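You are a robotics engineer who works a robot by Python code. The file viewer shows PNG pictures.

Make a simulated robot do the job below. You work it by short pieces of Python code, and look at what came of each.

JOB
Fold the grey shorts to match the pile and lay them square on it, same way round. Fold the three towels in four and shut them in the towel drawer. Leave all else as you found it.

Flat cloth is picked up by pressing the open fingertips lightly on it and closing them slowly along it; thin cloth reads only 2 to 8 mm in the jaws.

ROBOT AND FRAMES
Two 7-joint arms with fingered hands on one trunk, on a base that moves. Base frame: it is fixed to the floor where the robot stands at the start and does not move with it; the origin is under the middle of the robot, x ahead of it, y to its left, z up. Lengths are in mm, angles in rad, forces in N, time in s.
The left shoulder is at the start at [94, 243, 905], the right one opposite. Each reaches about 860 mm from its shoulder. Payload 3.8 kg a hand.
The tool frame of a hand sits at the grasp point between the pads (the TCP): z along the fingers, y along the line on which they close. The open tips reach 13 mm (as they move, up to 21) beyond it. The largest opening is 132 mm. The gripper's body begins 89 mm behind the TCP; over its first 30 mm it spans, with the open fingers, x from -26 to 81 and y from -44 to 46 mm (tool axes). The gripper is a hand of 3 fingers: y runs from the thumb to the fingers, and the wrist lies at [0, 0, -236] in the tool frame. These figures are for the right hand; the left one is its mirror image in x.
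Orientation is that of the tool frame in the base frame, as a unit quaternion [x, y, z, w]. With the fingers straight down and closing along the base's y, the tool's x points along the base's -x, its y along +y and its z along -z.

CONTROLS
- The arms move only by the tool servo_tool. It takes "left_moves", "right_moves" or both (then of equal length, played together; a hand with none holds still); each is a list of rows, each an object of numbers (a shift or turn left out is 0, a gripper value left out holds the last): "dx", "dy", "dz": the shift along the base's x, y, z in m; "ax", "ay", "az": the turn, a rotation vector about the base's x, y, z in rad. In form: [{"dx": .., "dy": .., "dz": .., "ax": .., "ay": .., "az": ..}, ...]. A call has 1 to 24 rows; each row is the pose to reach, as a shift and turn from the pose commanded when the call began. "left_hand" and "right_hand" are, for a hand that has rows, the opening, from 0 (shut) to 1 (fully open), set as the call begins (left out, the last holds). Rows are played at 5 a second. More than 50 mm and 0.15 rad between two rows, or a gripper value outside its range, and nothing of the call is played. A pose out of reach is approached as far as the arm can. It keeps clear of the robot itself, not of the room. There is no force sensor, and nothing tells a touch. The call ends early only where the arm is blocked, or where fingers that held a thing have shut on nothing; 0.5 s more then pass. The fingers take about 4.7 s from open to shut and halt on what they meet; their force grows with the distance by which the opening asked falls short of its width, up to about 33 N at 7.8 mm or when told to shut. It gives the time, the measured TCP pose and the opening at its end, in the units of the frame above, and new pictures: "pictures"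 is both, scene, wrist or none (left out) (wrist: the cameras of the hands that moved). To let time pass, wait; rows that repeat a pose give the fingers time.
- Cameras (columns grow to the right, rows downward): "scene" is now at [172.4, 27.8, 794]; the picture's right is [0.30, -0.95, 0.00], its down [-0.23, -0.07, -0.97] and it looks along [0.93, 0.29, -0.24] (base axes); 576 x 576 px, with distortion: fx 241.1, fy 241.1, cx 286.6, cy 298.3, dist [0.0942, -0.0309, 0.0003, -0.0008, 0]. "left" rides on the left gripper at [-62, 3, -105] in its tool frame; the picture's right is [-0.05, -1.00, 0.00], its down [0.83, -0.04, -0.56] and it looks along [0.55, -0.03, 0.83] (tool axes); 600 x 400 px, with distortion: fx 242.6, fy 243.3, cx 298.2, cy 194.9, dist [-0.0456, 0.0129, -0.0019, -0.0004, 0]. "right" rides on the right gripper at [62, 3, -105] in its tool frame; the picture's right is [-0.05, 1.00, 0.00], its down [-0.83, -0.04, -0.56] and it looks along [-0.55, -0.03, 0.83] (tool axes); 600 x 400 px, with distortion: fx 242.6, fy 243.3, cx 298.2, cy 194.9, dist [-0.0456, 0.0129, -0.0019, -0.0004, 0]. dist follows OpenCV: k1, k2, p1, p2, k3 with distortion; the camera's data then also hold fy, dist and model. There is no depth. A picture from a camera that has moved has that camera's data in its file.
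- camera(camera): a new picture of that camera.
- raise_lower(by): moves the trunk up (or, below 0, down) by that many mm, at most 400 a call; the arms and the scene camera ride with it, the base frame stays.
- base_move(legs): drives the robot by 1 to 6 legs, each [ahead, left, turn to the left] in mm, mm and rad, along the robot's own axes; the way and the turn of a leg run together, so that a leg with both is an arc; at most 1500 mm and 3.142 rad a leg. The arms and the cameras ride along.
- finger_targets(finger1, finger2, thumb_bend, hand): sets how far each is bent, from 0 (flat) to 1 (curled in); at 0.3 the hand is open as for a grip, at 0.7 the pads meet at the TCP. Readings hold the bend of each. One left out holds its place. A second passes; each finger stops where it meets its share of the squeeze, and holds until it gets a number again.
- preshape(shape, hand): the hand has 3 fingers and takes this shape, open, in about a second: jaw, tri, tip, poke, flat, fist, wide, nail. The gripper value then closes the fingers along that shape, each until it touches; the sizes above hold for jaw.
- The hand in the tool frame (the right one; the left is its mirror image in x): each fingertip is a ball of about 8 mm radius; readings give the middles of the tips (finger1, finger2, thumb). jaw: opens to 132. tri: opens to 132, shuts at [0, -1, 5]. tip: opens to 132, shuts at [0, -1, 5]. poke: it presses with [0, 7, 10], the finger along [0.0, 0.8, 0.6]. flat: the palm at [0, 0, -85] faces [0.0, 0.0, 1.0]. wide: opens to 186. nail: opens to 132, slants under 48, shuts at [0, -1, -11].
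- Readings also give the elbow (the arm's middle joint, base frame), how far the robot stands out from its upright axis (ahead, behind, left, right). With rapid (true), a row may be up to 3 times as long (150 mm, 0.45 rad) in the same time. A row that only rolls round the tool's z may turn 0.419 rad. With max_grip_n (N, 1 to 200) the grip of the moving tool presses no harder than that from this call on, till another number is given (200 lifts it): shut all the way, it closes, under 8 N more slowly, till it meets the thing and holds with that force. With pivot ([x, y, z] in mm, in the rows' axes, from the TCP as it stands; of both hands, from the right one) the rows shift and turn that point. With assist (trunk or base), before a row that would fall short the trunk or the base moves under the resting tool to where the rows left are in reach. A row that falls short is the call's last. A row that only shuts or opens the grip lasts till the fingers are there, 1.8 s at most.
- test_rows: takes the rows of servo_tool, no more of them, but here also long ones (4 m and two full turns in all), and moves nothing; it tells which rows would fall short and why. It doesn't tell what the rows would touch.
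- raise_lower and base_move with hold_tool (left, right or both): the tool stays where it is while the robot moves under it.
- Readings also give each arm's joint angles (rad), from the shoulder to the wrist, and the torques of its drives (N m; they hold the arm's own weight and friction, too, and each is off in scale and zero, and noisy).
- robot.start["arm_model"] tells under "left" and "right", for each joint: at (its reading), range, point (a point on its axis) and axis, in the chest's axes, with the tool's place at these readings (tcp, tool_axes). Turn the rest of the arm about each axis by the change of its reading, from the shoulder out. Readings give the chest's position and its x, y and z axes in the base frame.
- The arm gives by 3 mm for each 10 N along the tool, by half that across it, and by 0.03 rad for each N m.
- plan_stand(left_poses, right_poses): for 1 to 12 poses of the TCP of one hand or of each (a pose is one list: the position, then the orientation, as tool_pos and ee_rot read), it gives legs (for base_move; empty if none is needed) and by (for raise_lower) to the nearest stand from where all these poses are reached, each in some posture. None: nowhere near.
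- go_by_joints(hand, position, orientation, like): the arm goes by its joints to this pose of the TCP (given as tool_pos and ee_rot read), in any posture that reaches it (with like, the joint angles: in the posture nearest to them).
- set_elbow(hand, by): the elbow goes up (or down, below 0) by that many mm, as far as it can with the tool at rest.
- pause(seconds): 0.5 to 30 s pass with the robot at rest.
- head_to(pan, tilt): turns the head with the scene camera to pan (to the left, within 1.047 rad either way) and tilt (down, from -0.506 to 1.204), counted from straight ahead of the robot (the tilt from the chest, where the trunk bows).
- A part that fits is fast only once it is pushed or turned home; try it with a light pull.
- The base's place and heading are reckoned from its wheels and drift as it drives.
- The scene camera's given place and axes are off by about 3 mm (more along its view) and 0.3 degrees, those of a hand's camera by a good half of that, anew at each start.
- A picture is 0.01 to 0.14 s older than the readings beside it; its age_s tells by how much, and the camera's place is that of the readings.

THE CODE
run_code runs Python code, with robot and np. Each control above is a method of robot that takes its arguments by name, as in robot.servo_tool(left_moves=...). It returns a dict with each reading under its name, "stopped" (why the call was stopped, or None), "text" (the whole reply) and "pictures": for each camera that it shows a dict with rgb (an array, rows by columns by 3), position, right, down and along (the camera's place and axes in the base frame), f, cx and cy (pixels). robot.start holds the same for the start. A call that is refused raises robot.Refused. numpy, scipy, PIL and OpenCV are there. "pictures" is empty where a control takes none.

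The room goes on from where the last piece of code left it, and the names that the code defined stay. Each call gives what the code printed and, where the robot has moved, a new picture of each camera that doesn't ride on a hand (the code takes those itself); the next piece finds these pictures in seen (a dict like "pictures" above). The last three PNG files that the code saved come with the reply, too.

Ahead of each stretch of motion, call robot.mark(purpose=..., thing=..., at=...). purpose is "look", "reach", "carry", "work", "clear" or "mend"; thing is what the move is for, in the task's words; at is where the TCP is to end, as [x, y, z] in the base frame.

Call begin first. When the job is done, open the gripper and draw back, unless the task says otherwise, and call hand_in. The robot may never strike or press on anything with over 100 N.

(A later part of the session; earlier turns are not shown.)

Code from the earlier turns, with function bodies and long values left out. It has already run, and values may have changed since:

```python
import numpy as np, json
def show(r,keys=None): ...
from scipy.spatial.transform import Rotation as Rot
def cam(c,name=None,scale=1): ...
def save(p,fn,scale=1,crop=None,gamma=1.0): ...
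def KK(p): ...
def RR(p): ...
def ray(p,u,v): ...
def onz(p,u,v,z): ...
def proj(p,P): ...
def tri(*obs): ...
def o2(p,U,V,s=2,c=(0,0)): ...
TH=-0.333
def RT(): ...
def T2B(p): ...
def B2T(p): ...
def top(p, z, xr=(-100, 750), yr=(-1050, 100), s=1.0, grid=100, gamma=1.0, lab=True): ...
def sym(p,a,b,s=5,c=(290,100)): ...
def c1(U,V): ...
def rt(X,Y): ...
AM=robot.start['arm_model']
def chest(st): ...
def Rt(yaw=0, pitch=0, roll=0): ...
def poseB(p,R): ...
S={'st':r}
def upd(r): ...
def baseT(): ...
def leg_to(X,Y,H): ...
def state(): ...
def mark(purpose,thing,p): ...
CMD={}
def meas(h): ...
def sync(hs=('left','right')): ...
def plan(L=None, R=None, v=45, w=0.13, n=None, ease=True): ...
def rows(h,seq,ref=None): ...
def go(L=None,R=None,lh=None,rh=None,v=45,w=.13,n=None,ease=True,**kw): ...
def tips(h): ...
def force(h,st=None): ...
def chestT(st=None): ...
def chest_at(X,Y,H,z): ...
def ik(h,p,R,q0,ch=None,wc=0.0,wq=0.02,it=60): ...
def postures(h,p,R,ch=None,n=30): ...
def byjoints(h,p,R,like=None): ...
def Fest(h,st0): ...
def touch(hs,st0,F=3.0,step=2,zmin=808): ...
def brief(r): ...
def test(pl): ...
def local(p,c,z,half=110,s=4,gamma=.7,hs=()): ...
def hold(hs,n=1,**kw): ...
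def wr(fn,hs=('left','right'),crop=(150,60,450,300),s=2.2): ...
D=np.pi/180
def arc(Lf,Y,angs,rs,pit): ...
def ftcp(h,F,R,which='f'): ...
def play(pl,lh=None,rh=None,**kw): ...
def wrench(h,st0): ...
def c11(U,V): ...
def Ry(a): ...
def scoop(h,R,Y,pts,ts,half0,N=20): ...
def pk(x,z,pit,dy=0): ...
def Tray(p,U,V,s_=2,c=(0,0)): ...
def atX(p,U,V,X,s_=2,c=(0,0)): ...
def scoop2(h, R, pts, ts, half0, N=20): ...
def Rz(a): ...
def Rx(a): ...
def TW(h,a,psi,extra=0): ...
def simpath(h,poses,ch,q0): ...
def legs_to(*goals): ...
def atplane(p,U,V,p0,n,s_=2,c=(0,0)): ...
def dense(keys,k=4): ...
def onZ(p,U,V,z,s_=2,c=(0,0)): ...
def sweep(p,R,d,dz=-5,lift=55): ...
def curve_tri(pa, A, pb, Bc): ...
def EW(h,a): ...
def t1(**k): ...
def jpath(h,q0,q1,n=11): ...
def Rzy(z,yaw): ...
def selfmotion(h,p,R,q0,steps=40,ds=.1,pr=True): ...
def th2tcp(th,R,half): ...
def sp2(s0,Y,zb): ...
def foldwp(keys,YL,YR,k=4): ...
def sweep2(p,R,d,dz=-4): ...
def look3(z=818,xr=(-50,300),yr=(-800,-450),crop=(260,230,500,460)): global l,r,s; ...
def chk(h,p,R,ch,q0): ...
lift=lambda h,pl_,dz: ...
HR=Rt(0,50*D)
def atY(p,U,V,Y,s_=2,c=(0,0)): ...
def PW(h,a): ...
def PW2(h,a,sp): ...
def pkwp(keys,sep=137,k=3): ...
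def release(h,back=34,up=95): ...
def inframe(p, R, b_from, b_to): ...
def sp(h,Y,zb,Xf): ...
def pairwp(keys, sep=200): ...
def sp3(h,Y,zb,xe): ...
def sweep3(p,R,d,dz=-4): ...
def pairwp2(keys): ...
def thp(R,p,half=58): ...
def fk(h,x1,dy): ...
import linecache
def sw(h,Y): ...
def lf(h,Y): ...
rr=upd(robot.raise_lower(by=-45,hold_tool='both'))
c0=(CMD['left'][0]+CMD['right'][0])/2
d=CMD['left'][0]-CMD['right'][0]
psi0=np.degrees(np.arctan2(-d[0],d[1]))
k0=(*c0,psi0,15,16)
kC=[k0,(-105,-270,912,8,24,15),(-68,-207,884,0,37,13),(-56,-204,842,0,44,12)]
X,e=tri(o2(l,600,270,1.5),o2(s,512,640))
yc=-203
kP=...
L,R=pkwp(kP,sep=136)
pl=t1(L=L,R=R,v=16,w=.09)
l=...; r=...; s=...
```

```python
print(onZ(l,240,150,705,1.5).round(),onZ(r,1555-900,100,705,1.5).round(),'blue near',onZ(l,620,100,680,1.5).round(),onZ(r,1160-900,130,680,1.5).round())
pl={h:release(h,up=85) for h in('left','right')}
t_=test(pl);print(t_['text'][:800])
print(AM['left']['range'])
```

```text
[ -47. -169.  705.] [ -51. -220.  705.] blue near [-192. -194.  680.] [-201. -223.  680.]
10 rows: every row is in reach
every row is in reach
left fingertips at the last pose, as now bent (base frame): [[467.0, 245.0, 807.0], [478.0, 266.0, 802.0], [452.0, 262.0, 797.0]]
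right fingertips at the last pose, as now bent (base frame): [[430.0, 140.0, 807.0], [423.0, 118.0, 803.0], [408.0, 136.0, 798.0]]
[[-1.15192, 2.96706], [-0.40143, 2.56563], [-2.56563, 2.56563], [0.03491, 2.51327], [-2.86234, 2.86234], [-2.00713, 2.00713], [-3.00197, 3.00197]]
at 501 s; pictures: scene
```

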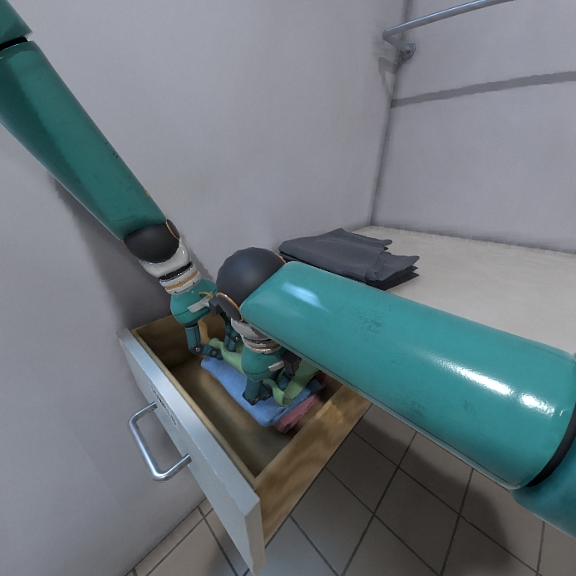

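```python
mark('clear','green towel',pl['left'][-1][0])
print(play(pl,lh=.33,rh=.38));state()
s=cam('scene');l=cam('left');r=cam('right');save(s,'s.png',4,crop=(120,220,400,480),gamma=.7);wr('w.png',crop=(0,0,600,400),s=1.5)
save(np.hstack([top(p,708,(-280,100),(-390,-10),1.6,grid=50,gamma=.7) for p in (s,l,r)]),'t.png')
```

```text
True
t 503.7 base [-508.484 -599.76     0.465] chest [-509.142 -600.305 1168.9  ] bow 0.21 out [580.0, 280.0, 460.0, 320.0]
  left [-157.9 -135.8  807.8] z [ 0.28 -0.21 -0.94] y [0.96 0.01 0.29] w 44.5 elb [-398. -112. 1271.] q [ 2.    0.97 -2.56  1.59 -0.25  0.34  2.5 ]
  right [-158.3 -271.8  807.7] z [ 0.28  0.21 -0.94] y [ 0.96 -0.01  0.29] w 50.4 elb [-202. -613.  964.] q [ 1.08 -0.06 -0.86  1.37  0.34 -1.69  1.62]
at 504 s; pictures: scene, s.png, w.png, t.png
```

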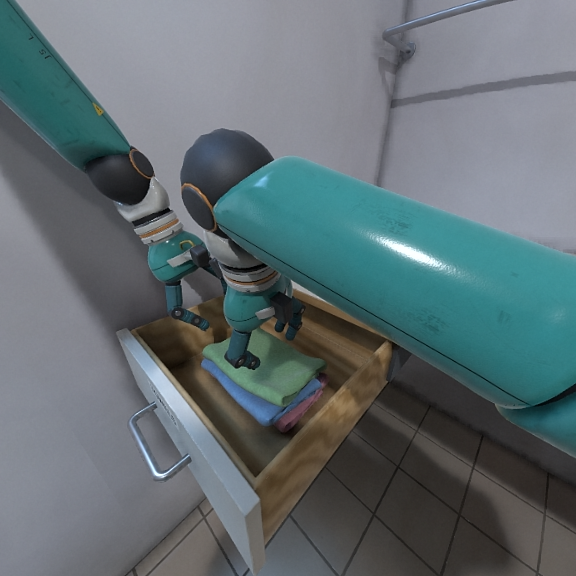

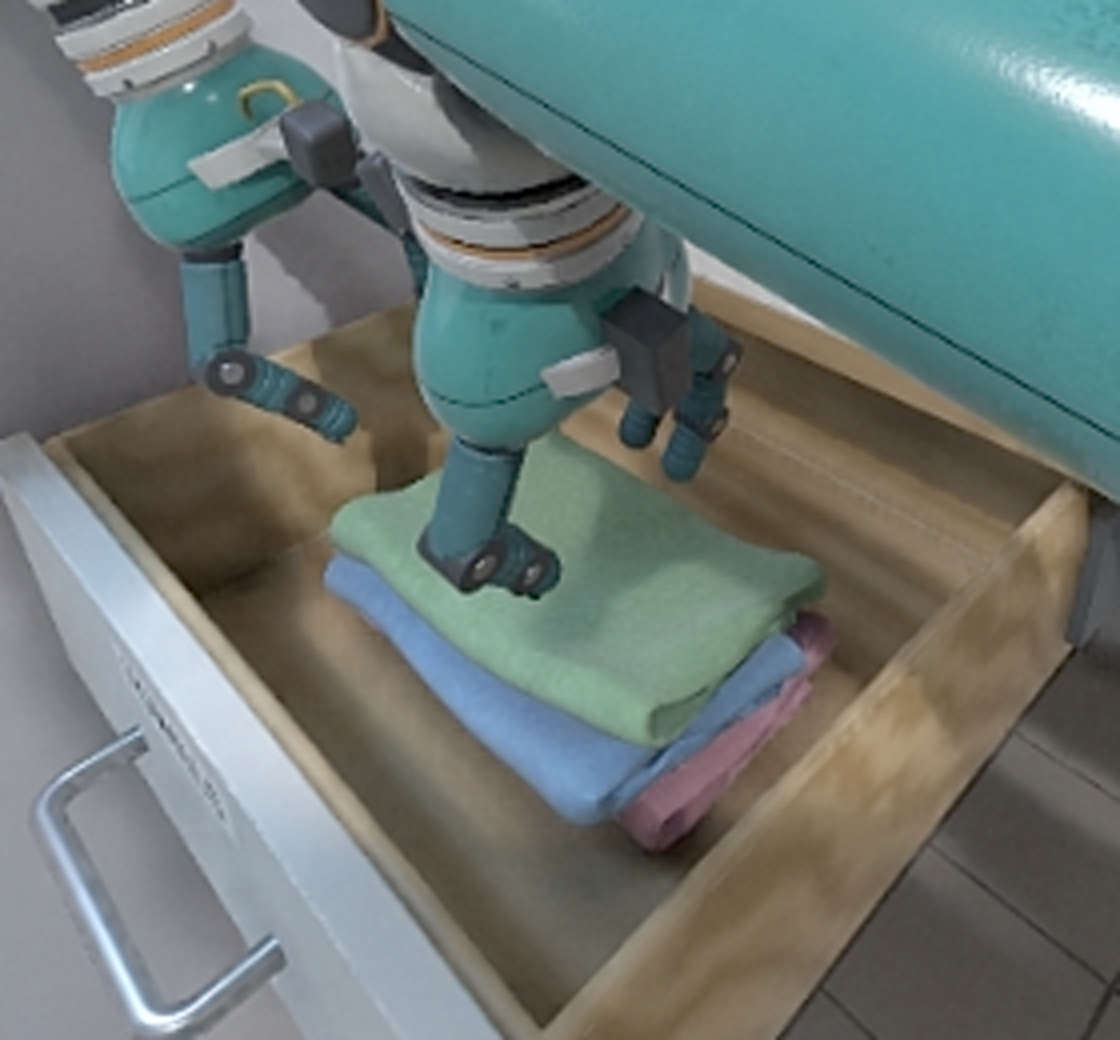

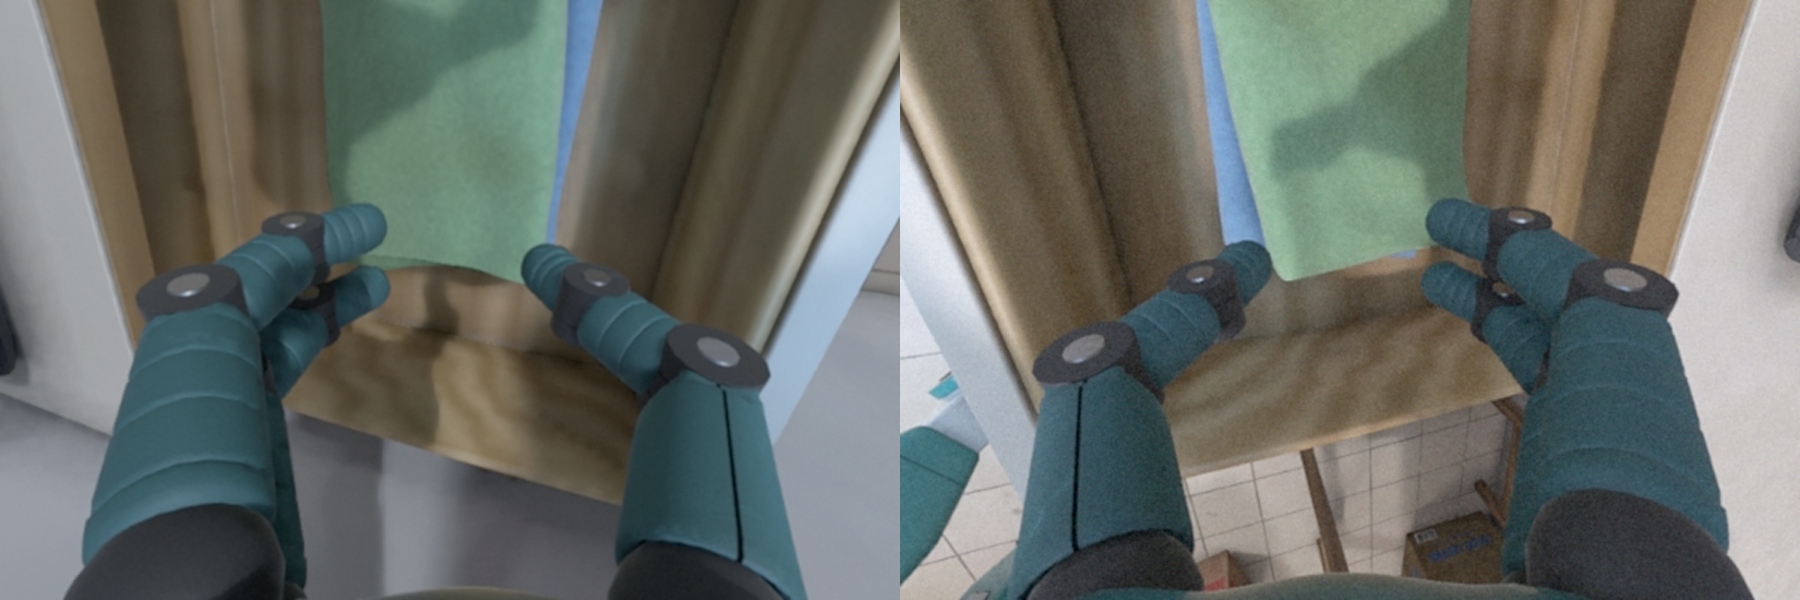

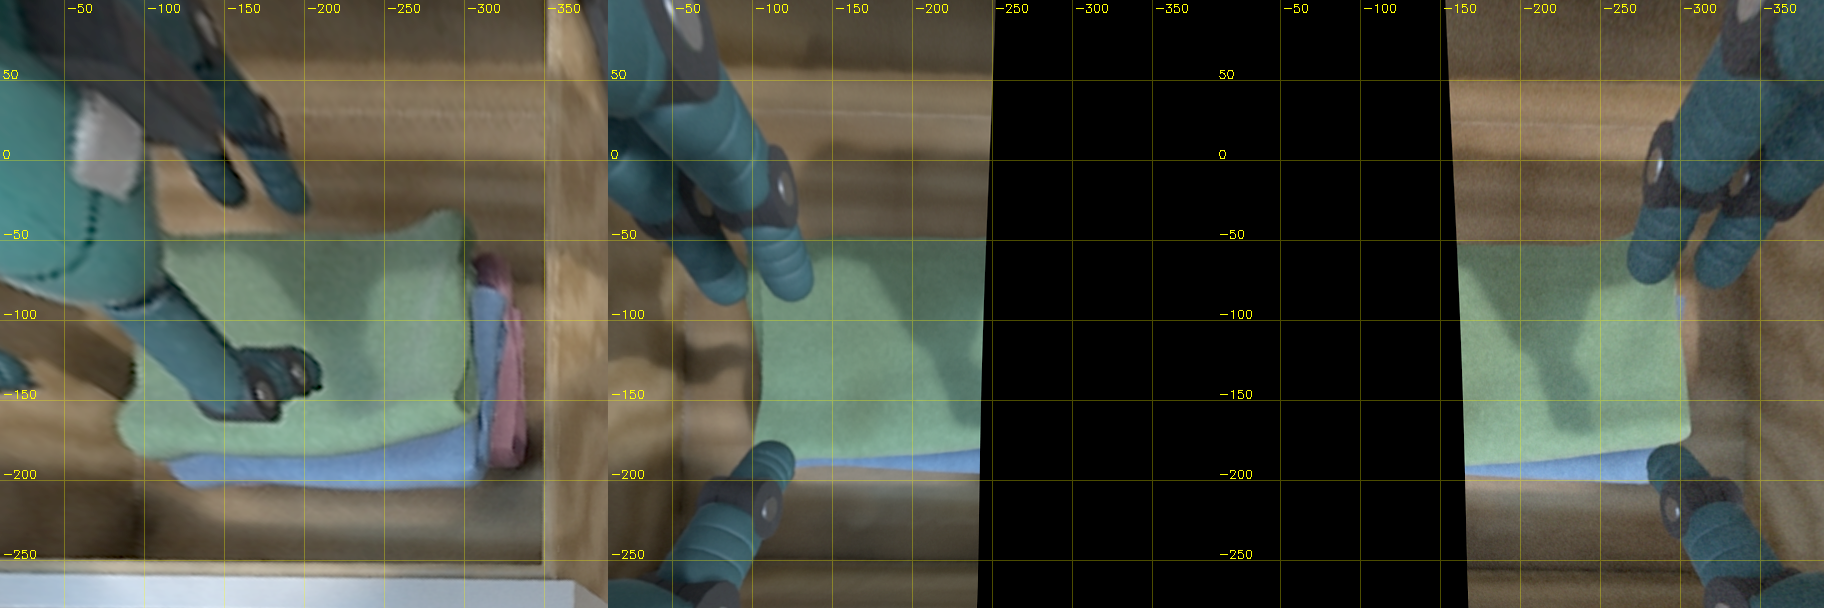

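```python
print('start',B2T([0,0,0]),TH)
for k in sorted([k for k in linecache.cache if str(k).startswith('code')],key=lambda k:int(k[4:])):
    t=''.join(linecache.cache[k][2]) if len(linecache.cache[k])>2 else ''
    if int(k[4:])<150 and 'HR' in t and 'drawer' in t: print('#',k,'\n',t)
q0=np.array(S['st']['left_joint angles'])
def circ(pts):
    sh,el,wr_=pts[1],pts[3],pts[5];u=(wr_-sh)/np.linalg.norm(wr_-sh);c=sh+u*((el-sh)@u);rad=np.linalg.norm(el-c)
    return c[1]+rad*np.sqrt(1-u[1]**2)
for b in [(-508,-600,.465),(-550,-680,.465),(-540,-690,.35),(-470,-680,.25),(-409,-680,0)]:
    ch=chest_at(*b,1169);print(b);q=q0
    for p,R in [((-250,-198,830),Rt(0,35*D)),((-370,-198,790),Rt(0,50*D)),((-330,-198,690),Rt(0,50*D)),((-170,-198,690),Rt(0,50*D)),((-10,-198,690),Rt(0,50*D))]:
        q,e,pts,m=ik('left',p,R,q,ch);print('   ',p,'err %.0f m %.2f'%(e,m),q.round(2),'elb',pts[3].round(),'sh',pts[1].round(),'d %.0f'%np.linalg.norm(pts[1]-pts[5]),'maxY %.0f'%circ(pts))
```

```text
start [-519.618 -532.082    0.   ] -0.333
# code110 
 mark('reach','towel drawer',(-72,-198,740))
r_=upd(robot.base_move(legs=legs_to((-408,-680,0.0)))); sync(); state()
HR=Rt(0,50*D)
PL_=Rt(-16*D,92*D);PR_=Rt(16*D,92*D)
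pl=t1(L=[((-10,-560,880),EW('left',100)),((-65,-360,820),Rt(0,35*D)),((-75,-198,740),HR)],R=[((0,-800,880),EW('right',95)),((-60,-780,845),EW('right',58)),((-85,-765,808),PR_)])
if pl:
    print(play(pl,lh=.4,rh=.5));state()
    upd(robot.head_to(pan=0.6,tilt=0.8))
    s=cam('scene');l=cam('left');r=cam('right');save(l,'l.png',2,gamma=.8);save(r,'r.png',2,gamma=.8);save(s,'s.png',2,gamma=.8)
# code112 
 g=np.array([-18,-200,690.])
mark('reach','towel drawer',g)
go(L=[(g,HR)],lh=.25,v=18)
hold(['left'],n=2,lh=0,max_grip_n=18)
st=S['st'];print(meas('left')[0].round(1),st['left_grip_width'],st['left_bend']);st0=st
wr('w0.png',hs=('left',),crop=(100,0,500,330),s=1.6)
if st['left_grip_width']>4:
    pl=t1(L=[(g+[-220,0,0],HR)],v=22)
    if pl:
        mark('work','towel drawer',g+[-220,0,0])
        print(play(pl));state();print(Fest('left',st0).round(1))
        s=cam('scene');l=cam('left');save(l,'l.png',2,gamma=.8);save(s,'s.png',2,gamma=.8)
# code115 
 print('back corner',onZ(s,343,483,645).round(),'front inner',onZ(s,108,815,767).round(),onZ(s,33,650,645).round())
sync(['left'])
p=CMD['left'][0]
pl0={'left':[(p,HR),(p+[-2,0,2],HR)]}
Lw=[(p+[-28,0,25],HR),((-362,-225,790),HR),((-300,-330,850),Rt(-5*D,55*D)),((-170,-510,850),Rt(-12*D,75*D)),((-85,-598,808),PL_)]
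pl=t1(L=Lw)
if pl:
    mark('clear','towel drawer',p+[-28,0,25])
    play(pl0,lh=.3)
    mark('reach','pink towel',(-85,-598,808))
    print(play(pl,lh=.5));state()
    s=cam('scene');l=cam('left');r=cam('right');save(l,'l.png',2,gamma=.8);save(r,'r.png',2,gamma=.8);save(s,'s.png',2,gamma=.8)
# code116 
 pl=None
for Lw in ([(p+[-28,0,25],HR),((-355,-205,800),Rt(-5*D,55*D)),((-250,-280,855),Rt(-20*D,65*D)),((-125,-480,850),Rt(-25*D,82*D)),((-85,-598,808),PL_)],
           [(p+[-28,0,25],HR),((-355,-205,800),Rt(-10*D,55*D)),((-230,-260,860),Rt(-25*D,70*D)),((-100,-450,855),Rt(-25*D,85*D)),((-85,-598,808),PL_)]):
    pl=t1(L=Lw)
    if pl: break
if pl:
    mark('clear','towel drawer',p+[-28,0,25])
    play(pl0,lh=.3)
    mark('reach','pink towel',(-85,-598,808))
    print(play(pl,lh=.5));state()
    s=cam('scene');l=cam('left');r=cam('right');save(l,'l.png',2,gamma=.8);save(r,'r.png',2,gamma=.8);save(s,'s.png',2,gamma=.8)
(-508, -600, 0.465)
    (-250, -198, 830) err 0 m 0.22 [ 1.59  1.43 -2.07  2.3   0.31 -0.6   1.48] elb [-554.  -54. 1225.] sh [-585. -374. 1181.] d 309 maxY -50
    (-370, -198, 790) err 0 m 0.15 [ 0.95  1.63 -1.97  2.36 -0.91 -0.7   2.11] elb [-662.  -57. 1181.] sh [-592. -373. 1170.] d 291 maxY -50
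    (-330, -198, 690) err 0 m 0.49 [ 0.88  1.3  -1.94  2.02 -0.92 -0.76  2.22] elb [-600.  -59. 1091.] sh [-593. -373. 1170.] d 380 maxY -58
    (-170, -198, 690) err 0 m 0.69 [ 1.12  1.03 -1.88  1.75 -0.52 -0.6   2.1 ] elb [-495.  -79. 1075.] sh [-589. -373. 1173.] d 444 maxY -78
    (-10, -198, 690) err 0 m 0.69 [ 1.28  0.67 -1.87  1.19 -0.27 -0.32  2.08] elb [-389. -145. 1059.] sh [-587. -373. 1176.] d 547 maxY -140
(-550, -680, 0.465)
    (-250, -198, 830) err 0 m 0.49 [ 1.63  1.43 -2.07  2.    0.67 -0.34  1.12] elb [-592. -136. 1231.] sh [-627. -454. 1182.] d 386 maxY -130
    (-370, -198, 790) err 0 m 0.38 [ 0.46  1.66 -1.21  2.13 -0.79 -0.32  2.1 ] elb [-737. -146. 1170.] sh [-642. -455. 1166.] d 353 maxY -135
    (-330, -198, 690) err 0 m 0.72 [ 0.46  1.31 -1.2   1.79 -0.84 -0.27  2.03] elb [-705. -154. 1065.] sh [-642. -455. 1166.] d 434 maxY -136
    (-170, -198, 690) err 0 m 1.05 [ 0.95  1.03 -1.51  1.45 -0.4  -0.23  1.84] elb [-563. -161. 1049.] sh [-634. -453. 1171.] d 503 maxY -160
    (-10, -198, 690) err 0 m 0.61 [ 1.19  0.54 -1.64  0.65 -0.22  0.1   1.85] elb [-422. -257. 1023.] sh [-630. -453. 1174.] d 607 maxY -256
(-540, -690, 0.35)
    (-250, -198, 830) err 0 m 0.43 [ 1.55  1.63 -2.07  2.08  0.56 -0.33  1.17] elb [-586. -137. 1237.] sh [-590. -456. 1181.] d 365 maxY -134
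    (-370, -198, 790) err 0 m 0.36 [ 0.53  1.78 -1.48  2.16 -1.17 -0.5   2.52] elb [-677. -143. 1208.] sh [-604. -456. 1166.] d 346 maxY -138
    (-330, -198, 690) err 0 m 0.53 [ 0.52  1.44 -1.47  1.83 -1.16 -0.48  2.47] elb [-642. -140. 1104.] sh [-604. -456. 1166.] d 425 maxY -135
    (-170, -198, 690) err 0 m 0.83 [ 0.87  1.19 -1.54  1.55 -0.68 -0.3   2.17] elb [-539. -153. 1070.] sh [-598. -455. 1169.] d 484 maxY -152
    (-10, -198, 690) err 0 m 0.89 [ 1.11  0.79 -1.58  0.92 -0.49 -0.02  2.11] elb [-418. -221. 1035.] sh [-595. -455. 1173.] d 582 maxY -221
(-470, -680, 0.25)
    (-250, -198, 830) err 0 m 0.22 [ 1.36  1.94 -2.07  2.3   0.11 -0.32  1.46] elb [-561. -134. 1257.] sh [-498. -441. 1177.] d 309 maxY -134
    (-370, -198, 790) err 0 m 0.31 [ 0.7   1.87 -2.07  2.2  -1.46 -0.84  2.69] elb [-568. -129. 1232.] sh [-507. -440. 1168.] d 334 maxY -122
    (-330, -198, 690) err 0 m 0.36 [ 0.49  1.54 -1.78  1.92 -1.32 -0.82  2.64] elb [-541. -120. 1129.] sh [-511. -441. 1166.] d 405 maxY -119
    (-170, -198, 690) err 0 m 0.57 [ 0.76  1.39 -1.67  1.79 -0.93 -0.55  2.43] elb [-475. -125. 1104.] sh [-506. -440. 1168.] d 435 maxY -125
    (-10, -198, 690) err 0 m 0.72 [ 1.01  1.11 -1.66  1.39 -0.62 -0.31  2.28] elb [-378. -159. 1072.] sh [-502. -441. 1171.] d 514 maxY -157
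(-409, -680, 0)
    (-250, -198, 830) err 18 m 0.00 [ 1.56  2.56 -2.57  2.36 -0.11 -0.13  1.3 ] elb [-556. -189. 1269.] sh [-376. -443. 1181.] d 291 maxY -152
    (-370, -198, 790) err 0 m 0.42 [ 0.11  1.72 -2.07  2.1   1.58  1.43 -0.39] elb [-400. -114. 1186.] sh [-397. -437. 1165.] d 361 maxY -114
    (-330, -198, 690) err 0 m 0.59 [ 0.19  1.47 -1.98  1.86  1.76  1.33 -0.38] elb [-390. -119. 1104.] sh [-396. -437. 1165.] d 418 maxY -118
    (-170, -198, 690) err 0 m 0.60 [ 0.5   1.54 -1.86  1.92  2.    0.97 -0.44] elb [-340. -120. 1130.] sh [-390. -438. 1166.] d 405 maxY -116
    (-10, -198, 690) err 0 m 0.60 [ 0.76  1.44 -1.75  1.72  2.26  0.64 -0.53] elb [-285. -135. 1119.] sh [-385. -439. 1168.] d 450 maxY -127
at 504 s; pictures: none, as the robot has not moved
```

```python
mark('reach','towel drawer',(-385,-198,740))
upd(robot.base_move(legs=legs_to((-535,-685,0.43))));sync();state()
RR=Rz(.43)@Rt(10*D,55*D)
L=[((-260,-210,835),Rt(-3*D,32*D)),((-365,-198,815),Rt(0,47*D)),((-385,-198,740),HR)]
R=[((-185,-440,850),Rz(.15)@Rt(12*D,28*D)),((-175,-560,870),Rz(.33)@Rt(11*D,45*D)),((-160,-650,870),RR)]
pl=t1(L=L,R=R,v=36)
if pl:
    print(play(pl,lh=.4,rh=.5));state()
    s=cam('scene');l=cam('left');save(l,'l.png',2,gamma=.8);save(s,'s.png',2,gamma=.8)
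```

```text
t 505.3 base [-535.37  -680.801    0.428] chest [-536.247 -684.384 1168.9  ] bow 0.21 out [580.0, 280.0, 460.0, 320.0]
  left [-168.6 -231.7  809.1] z [ 0.28 -0.22 -0.94] y [ 0.96 -0.02  0.29] w 44.5 elb [-409. -200. 1272.] q [ 2.    0.97 -2.56  1.59 -0.25  0.34  2.5 ]
  right [-173.9 -367.4  808.4] z [ 0.29  0.2  -0.94] y [ 0.96 -0.04  0.29] w 50.4 elb [-228. -707.  964.] q [ 1.08 -0.06 -0.86  1.37  0.34 -1.69  1.62]
11 left hand would fall short: row 3, 4, 5, 6, 7, 8, 9, 10 (row 3: joint 3, 7 at its end (1 is at the shoulder); short by 28.0 mm and 0.105 rad | right hand would fall short: row 10, 11 (row 10: joint 4, 7 at its end (1 is at the shoulder); short by 17.0 mm and 0.035 rad; the last pose
at 505 s; pictures: scene
```

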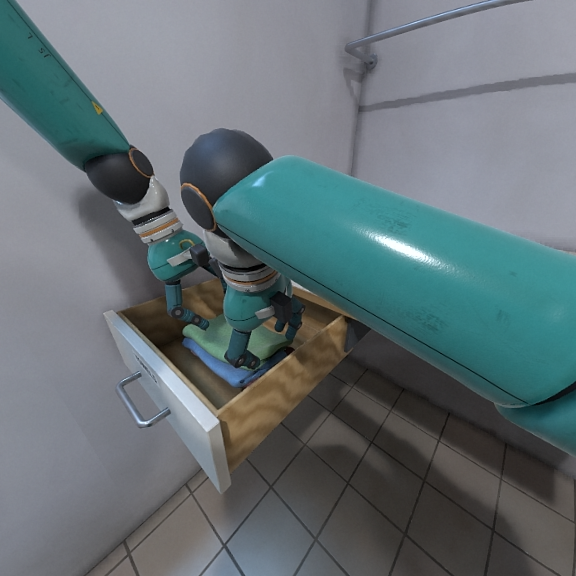

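```python
def selfm(h,q,step,n):
    c,Rc=chestT();P0,R0,_,_=fk(h,q);q=np.array(q,float);prev=None;out=[]
    for i in range(n):
        P,Rr,pts,axs=fk(h,q);J=np.vstack([np.cross(axs,P-pts).T/300,axs.T])
        e=np.r_[(P0-P)/300,Rot.from_matrix(R0@Rr.T).as_rotvec()]
        nv=np.linalg.svd(J)[2][-1]
        if prev is None: nv*=np.sign(nv[2])*np.sign(step)
        elif nv@prev<0: nv=-nv
        prev=nv;q=q+np.linalg.pinv(J)@e+nv*abs(step);out.append((q.copy(),(c+pts@Rc.T)[3]))
    return out
for q,e in selfm('left',S['st']['left_joint angles'],.03,130)[::10]: print(q.round(2),e.round())
```

```text
[ 1.99  0.98 -2.56  1.59 -0.27  0.35  2.52] [-409. -200. 1272.]
[ 1.95  1.03 -2.46  1.59 -0.49  0.37  2.69] [-421. -190. 1264.]
[ 1.89  1.08 -2.35  1.59 -0.7   0.41  2.85] [-433. -179. 1254.]
[ 1.82  1.13 -2.22  1.6  -0.9   0.47  2.98] [-447. -168. 1240.]
[ 1.71  1.17 -2.05  1.6  -1.07  0.55  3.09] [-463. -158. 1223.]
[ 1.59  1.21 -1.85  1.6  -1.22  0.64  3.17] [-478. -149. 1202.]
[ 1.45  1.23 -1.64  1.61 -1.34  0.74  3.21] [-492. -143. 1179.]
[ 1.3   1.22 -1.42  1.6  -1.44  0.84  3.24] [-504. -140. 1153.]
[ 1.16  1.2  -1.21  1.6  -1.53  0.95  3.25] [-515. -140. 1126.]
[ 1.02  1.15 -0.99  1.6  -1.63  1.06  3.25] [-524. -144. 1097.]
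[ 0.9   1.07 -0.78  1.59 -1.73  1.18  3.23] [-530. -152. 1064.]
[ 0.8   0.97 -0.58  1.59 -1.84  1.32  3.2 ] [-533. -166. 1031.]
[ 0.73  0.86 -0.4   1.58 -1.96  1.45  3.15] [-532. -185.  997.]
at 505 s; pictures: none, as the robot has not moved
```

```python
good=[]
for i,k1 in enumerate([((-170,-225,830),Rt(-15*D,42*D)),((-170,-225,830),Rt(-25*D,45*D)),((-150,-215,825),Rt(-5*D,45*D)),((-190,-240,830),Rt(-25*D,48*D)),((-170,-230,830),Rt(-35*D,45*D)),((-150,-225,825),Rt(-15*D,55*D))]):
  for j,k2 in enumerate([((-355,-198,812),Rt(0,50*D)),((-355,-198,812),Rt(-12*D,55*D))]):
    L=[k1,k2,((-385,-198,740),HR),((-330,-198,690),HR)]
    print(i,j,end=' ');pl=t1(L=L,v=36)
    if pl: good.append((i,j))
for R in ([((-160,-430,850),Rz(.15)@Rt(12*D,35*D)),((-120,-540,850),Rz(.33)@Rt(11*D,50*D)),((-100,-620,840),Rz(.33)@Rt(11*D,55*D))],
          [((-160,-430,850),Rz(.1)@Rt(12*D,35*D)),((-110,-560,840),Rz(.1)@Rt(11*D,55*D)),((-90,-680,820),Rz(.1)@Rt(11*D,65*D))]):
    t1(R=R,v=36)
```

```text
0 0 15 OK
0 1 15 OK
1 0 16 OK
1 1 16 OK
2 0 16 OK
2 1 16 OK
3 0 15 OK
3 1 15 OK
4 0 16 OK
4 1 16 OK
5 0 17 OK
5 1 17 OK
11 OK
12 OK
at 505 s; pictures: scene
```

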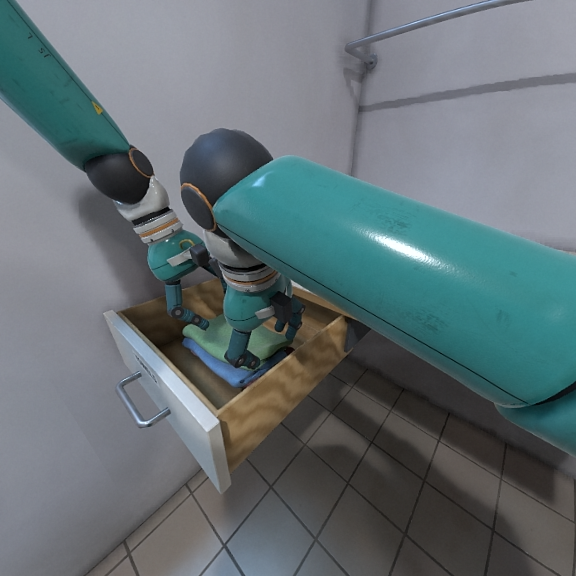

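```python
L=[((-185,-225,838),Rt(-15*D,43*D)),((-352,-198,828),Rt(0,50*D)),((-385,-198,742),HR)]
R=[((-160,-440,850),Rz(.1)@Rt(12*D,35*D)),((-115,-590,835),Rz(.1)@Rt(11*D,56*D)),((-100,-680,820),Rz(.1)@Rt(11*D,65*D))]
pl=t1(L=L,R=R,v=34)
if pl:
    mark('reach','towel drawer',(-385,-198,742))
    print(play(pl,lh=.4,rh=.5));state()
    s=cam('scene');l=cam('left');save(l,'l.png',2,gamma=.8);save(s,'s.png',2,gamma=.8)
```

```text
13 OK
True
t 509.1 base [-535.399 -681.022    0.428] chest [-535.934 -684.064 1168.7  ] bow 0.21 out [430.0, 280.0, 620.0, 510.0]
  left [-385.2 -196.4  741.9] z [ 0.77  0.   -0.64] y [0.64 0.   0.77] w 52.7 elb [-644. -129. 1175.] q [ 1.04  1.6  -2.12  2.04 -1.26 -0.66  2.6 ]
  right [ -99.5 -680.1  819.3] z [ 0.87  0.26 -0.43] y [0.41 0.12 0.9 ] w 65.7 elb [ -167. -1001.   977.] q [ 0.78  0.86 -1.5   2.31 -0.5  -1.75  1.78]
at 509 s; pictures: scene, l.png, s.png
```

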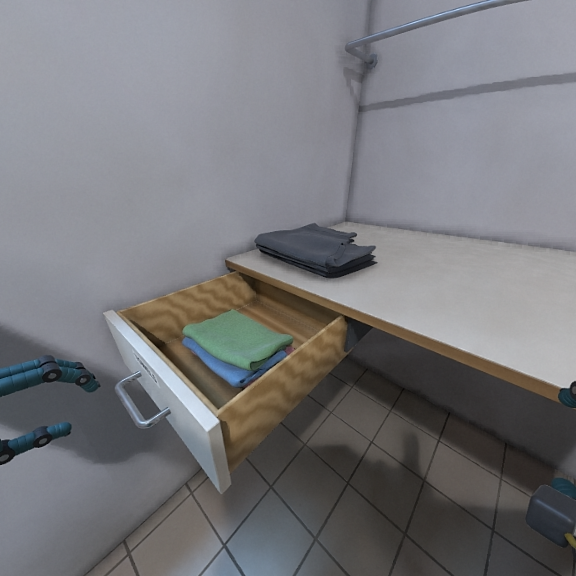

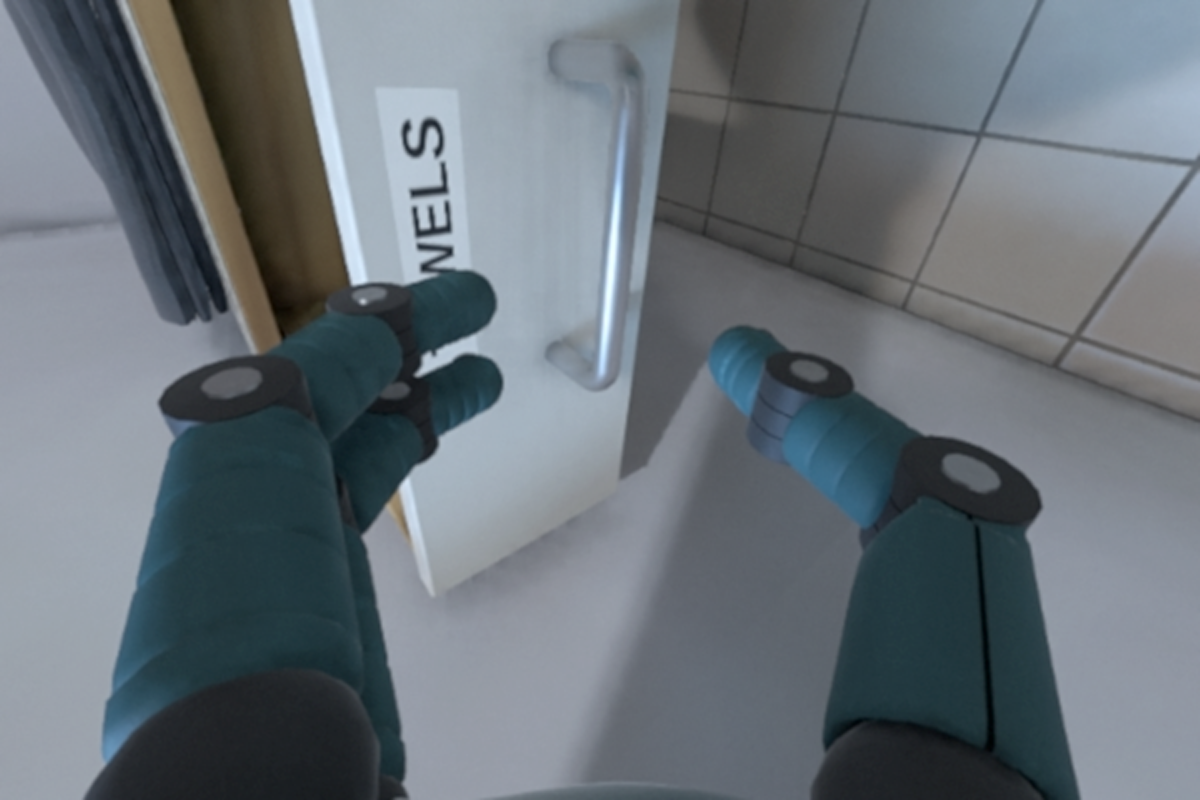

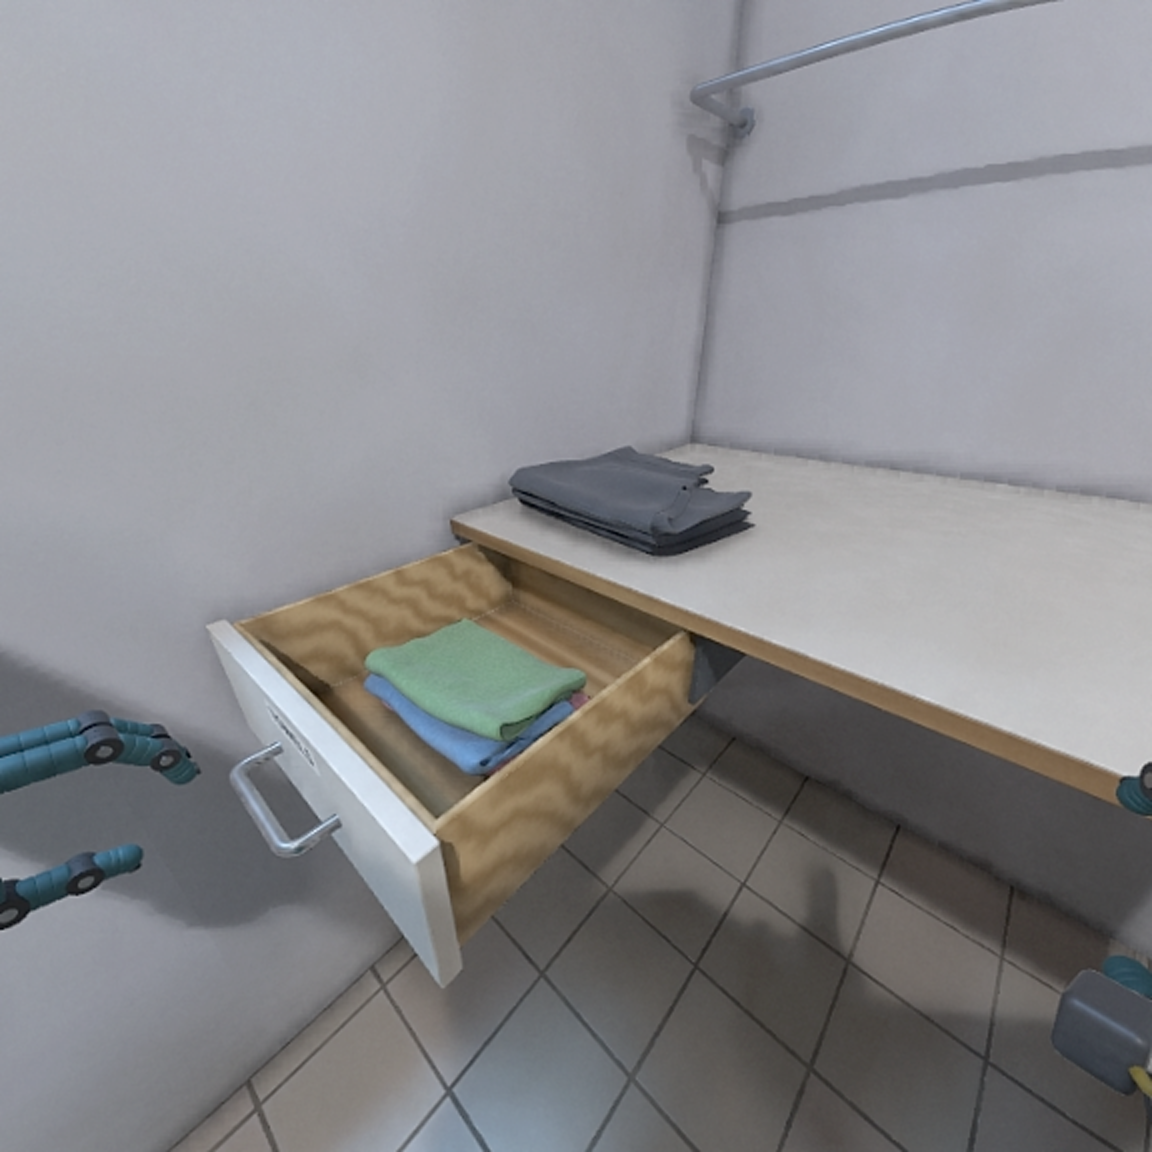

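```python
for nm,a,b in [('barL',(603,378),(237,775)),('barR',(628,70),(284,848)),('footL',(558,352),(277,748)),('footR',(562,60),(335,822)),('frontTL',(435,596),(206,627))]:
    X,e=tri(o2(l,*a),o2(s,*b));print(nm,B2T(X).round(),e)
print('front top',onZ(s,206,627,772).round(),onZ(s,413,866,772).round(),'side rim',onZ(s,437,828,767).round(),onZ(s,690,632,767).round())
print('table edge',onZ(s,452,520,797).round(),onZ(s,700,617,797).round(),onZ(s,1110,765,797).round())
save(s,'s.png',8,crop=(245,210,390,290),gamma=.6)
save(s,'t.png',7,crop=(170,295,310,400),gamma=.7)
```

```text
Traceback (most recent call last):
  File "code183", line 2, in <module>
    X,e=tri(o2(l,*a),o2(s,*b));print(nm,B2T(X).round(),e)
        ~~~^^^^^^^^^^^^^^^^^^^
  File "code3", line 30, in tri
    d=ray(p,u,v);M=np.eye(3)-np.outer(d,d);A+=M;b+=M@p['position']
  File "code3", line 21, in ray
    d=RR(p)@np.array([q[0],q[1],1.]); return d/np.linalg.norm(d)
      ~~^^^
TypeError: 'numpy.ndarray' object is not callable
at 509 s; pictures: none, as the robot has not moved
```

```python
t=''.join(linecache.cache['code3'][2]);i=t.find('def RR');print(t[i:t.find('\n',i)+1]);exec(t[i:t.find('\ndef ',i+3)])
for nm,a,b in [('barL',(603,378),(237,775)),('barR',(628,70),(284,848)),('footL',(558,352),(277,748)),('footR',(562,60),(335,822)),('frontTL',(435,596),(206,627))]:
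    X,e=tri(o2(l,*a),o2(s,*b));print(nm,B2T(X).round(),e)
print('front top',onZ(s,206,627,772).round(),onZ(s,413,866,772).round(),'side rim',onZ(s,437,828,767).round(),onZ(s,690,632,767).round())
print('table edge',onZ(s,452,520,797).round(),onZ(s,700,617,797).round(),onZ(s,1110,765,797).round())
save(s,'s.png',8,crop=(245,210,390,290),gamma=.6)
save(s,'t.png',7,crop=(170,295,310,400),gamma=.7)
```

```text
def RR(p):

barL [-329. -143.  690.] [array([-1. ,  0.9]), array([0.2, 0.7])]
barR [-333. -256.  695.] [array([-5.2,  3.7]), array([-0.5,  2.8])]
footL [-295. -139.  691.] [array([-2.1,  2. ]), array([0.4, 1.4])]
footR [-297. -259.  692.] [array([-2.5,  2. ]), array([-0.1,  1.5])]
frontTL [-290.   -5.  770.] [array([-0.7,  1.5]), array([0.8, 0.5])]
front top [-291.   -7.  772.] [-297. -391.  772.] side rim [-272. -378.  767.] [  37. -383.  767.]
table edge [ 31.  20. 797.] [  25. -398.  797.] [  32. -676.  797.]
at 509 s; pictures: s.png, t.png
```

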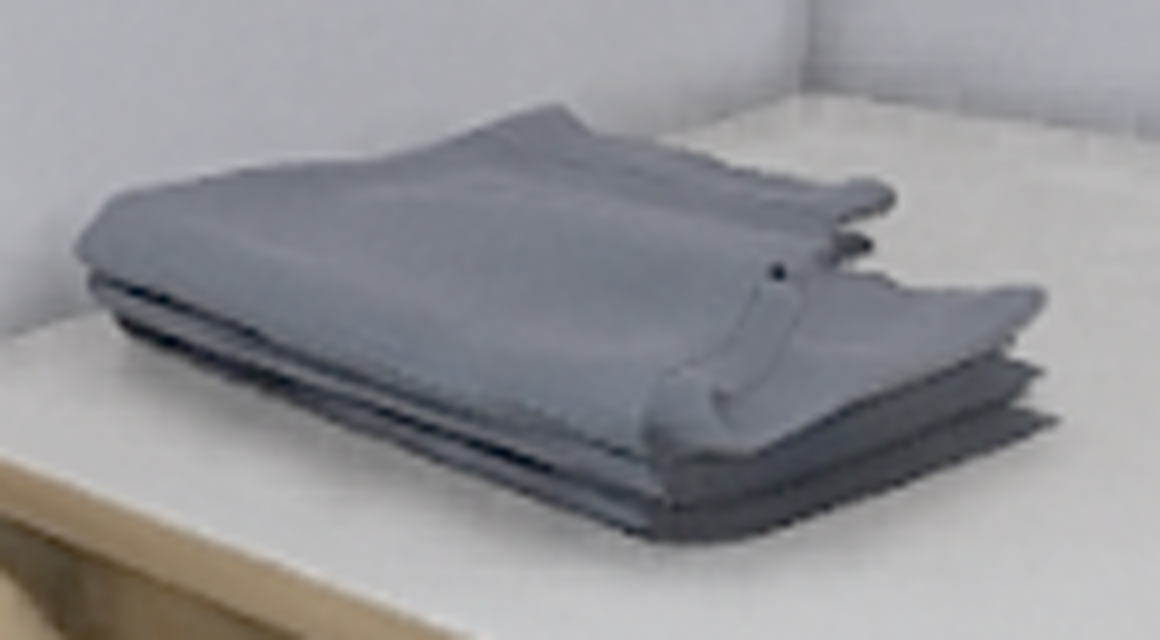

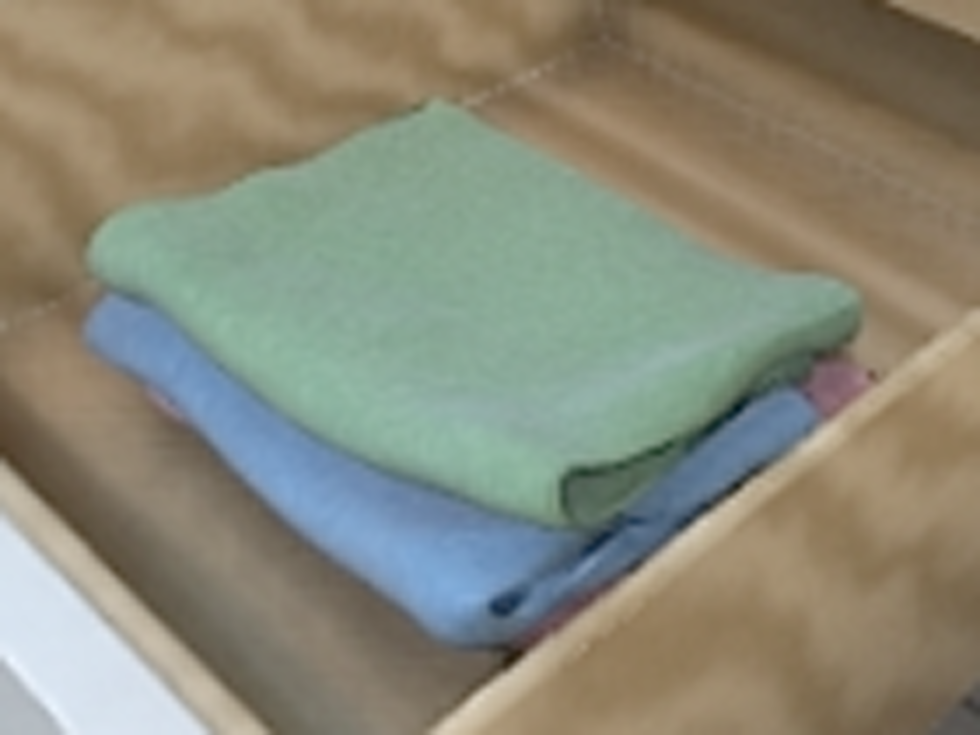

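```python
g=np.array([-329,-200,688.])
pl=t1(L=[(g,HR),(g+[322,-5,0],HR)])
if pl:
    mark('reach','towel drawer',g)
    go(L=[(g,HR)],lh=.25,v=18)
    hold(['left'],n=2,lh=0,max_grip_n=18)
    st0=dict(S['st']);print(meas('left')[0].round(1),st0['left_grip_width'])
    wr('w0.png',hs=('left',),crop=(100,0,500,330),s=1.6)
    if st0['left_grip_width']>4:
        pl=t1(L=[(g+[10,0,0],HR),(g+[290,-4.5,0],HR),(g+[308,-5,0],HR)],v=20)
        if pl:
            mark('work','towel drawer',g+[319,-5,0])
            print(play(pl));state();print(Fest('left',st0).round(1))
            s=cam('scene');l=cam('left');save(l,'l.png',2,gamma=.8);save(s,'s.png',4,crop=(170,180,430,420),gamma=.7)
```

```text
11 OK
[-326.5 -198.9  685.8] 4.4
17 OK
STOPPED: stopped in row 9 (left hand): the held thing left the tool; the commanded pose is now the measured one
NOTE ['stopped in row 9 (left hand): the held thing left the tool; the commanded pose is now the measured one']
OFF {'left': np.float64(162.57013422734414)}
False
t 515.3 base [-535.399 -681.022    0.428] chest [-535.589 -683.839 1169.   ] bow 0.21 out [540.0, 280.0, 550.0, 510.0]
  left [-183.4 -201.3  680.9] z [ 0.76 -0.   -0.64] y [0.64 0.   0.76] w 0.2 elb [-499. -151. 1095.] q [ 1.2   1.09 -2.01  1.57 -0.87 -0.48  2.55]
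  right [ -99.6 -680.4  819.5] z [ 0.87  0.26 -0.43] y [0.41 0.12 0.9 ] w 65.7 elb [ -167. -1001.   978.] q [ 0.78  0.86 -1.5   2.31 -0.5  -1.75  1.78]
[-18.6  -1.3   3.2]
at 515 s; pictures: scene, w0.png, l.png, s.png
```

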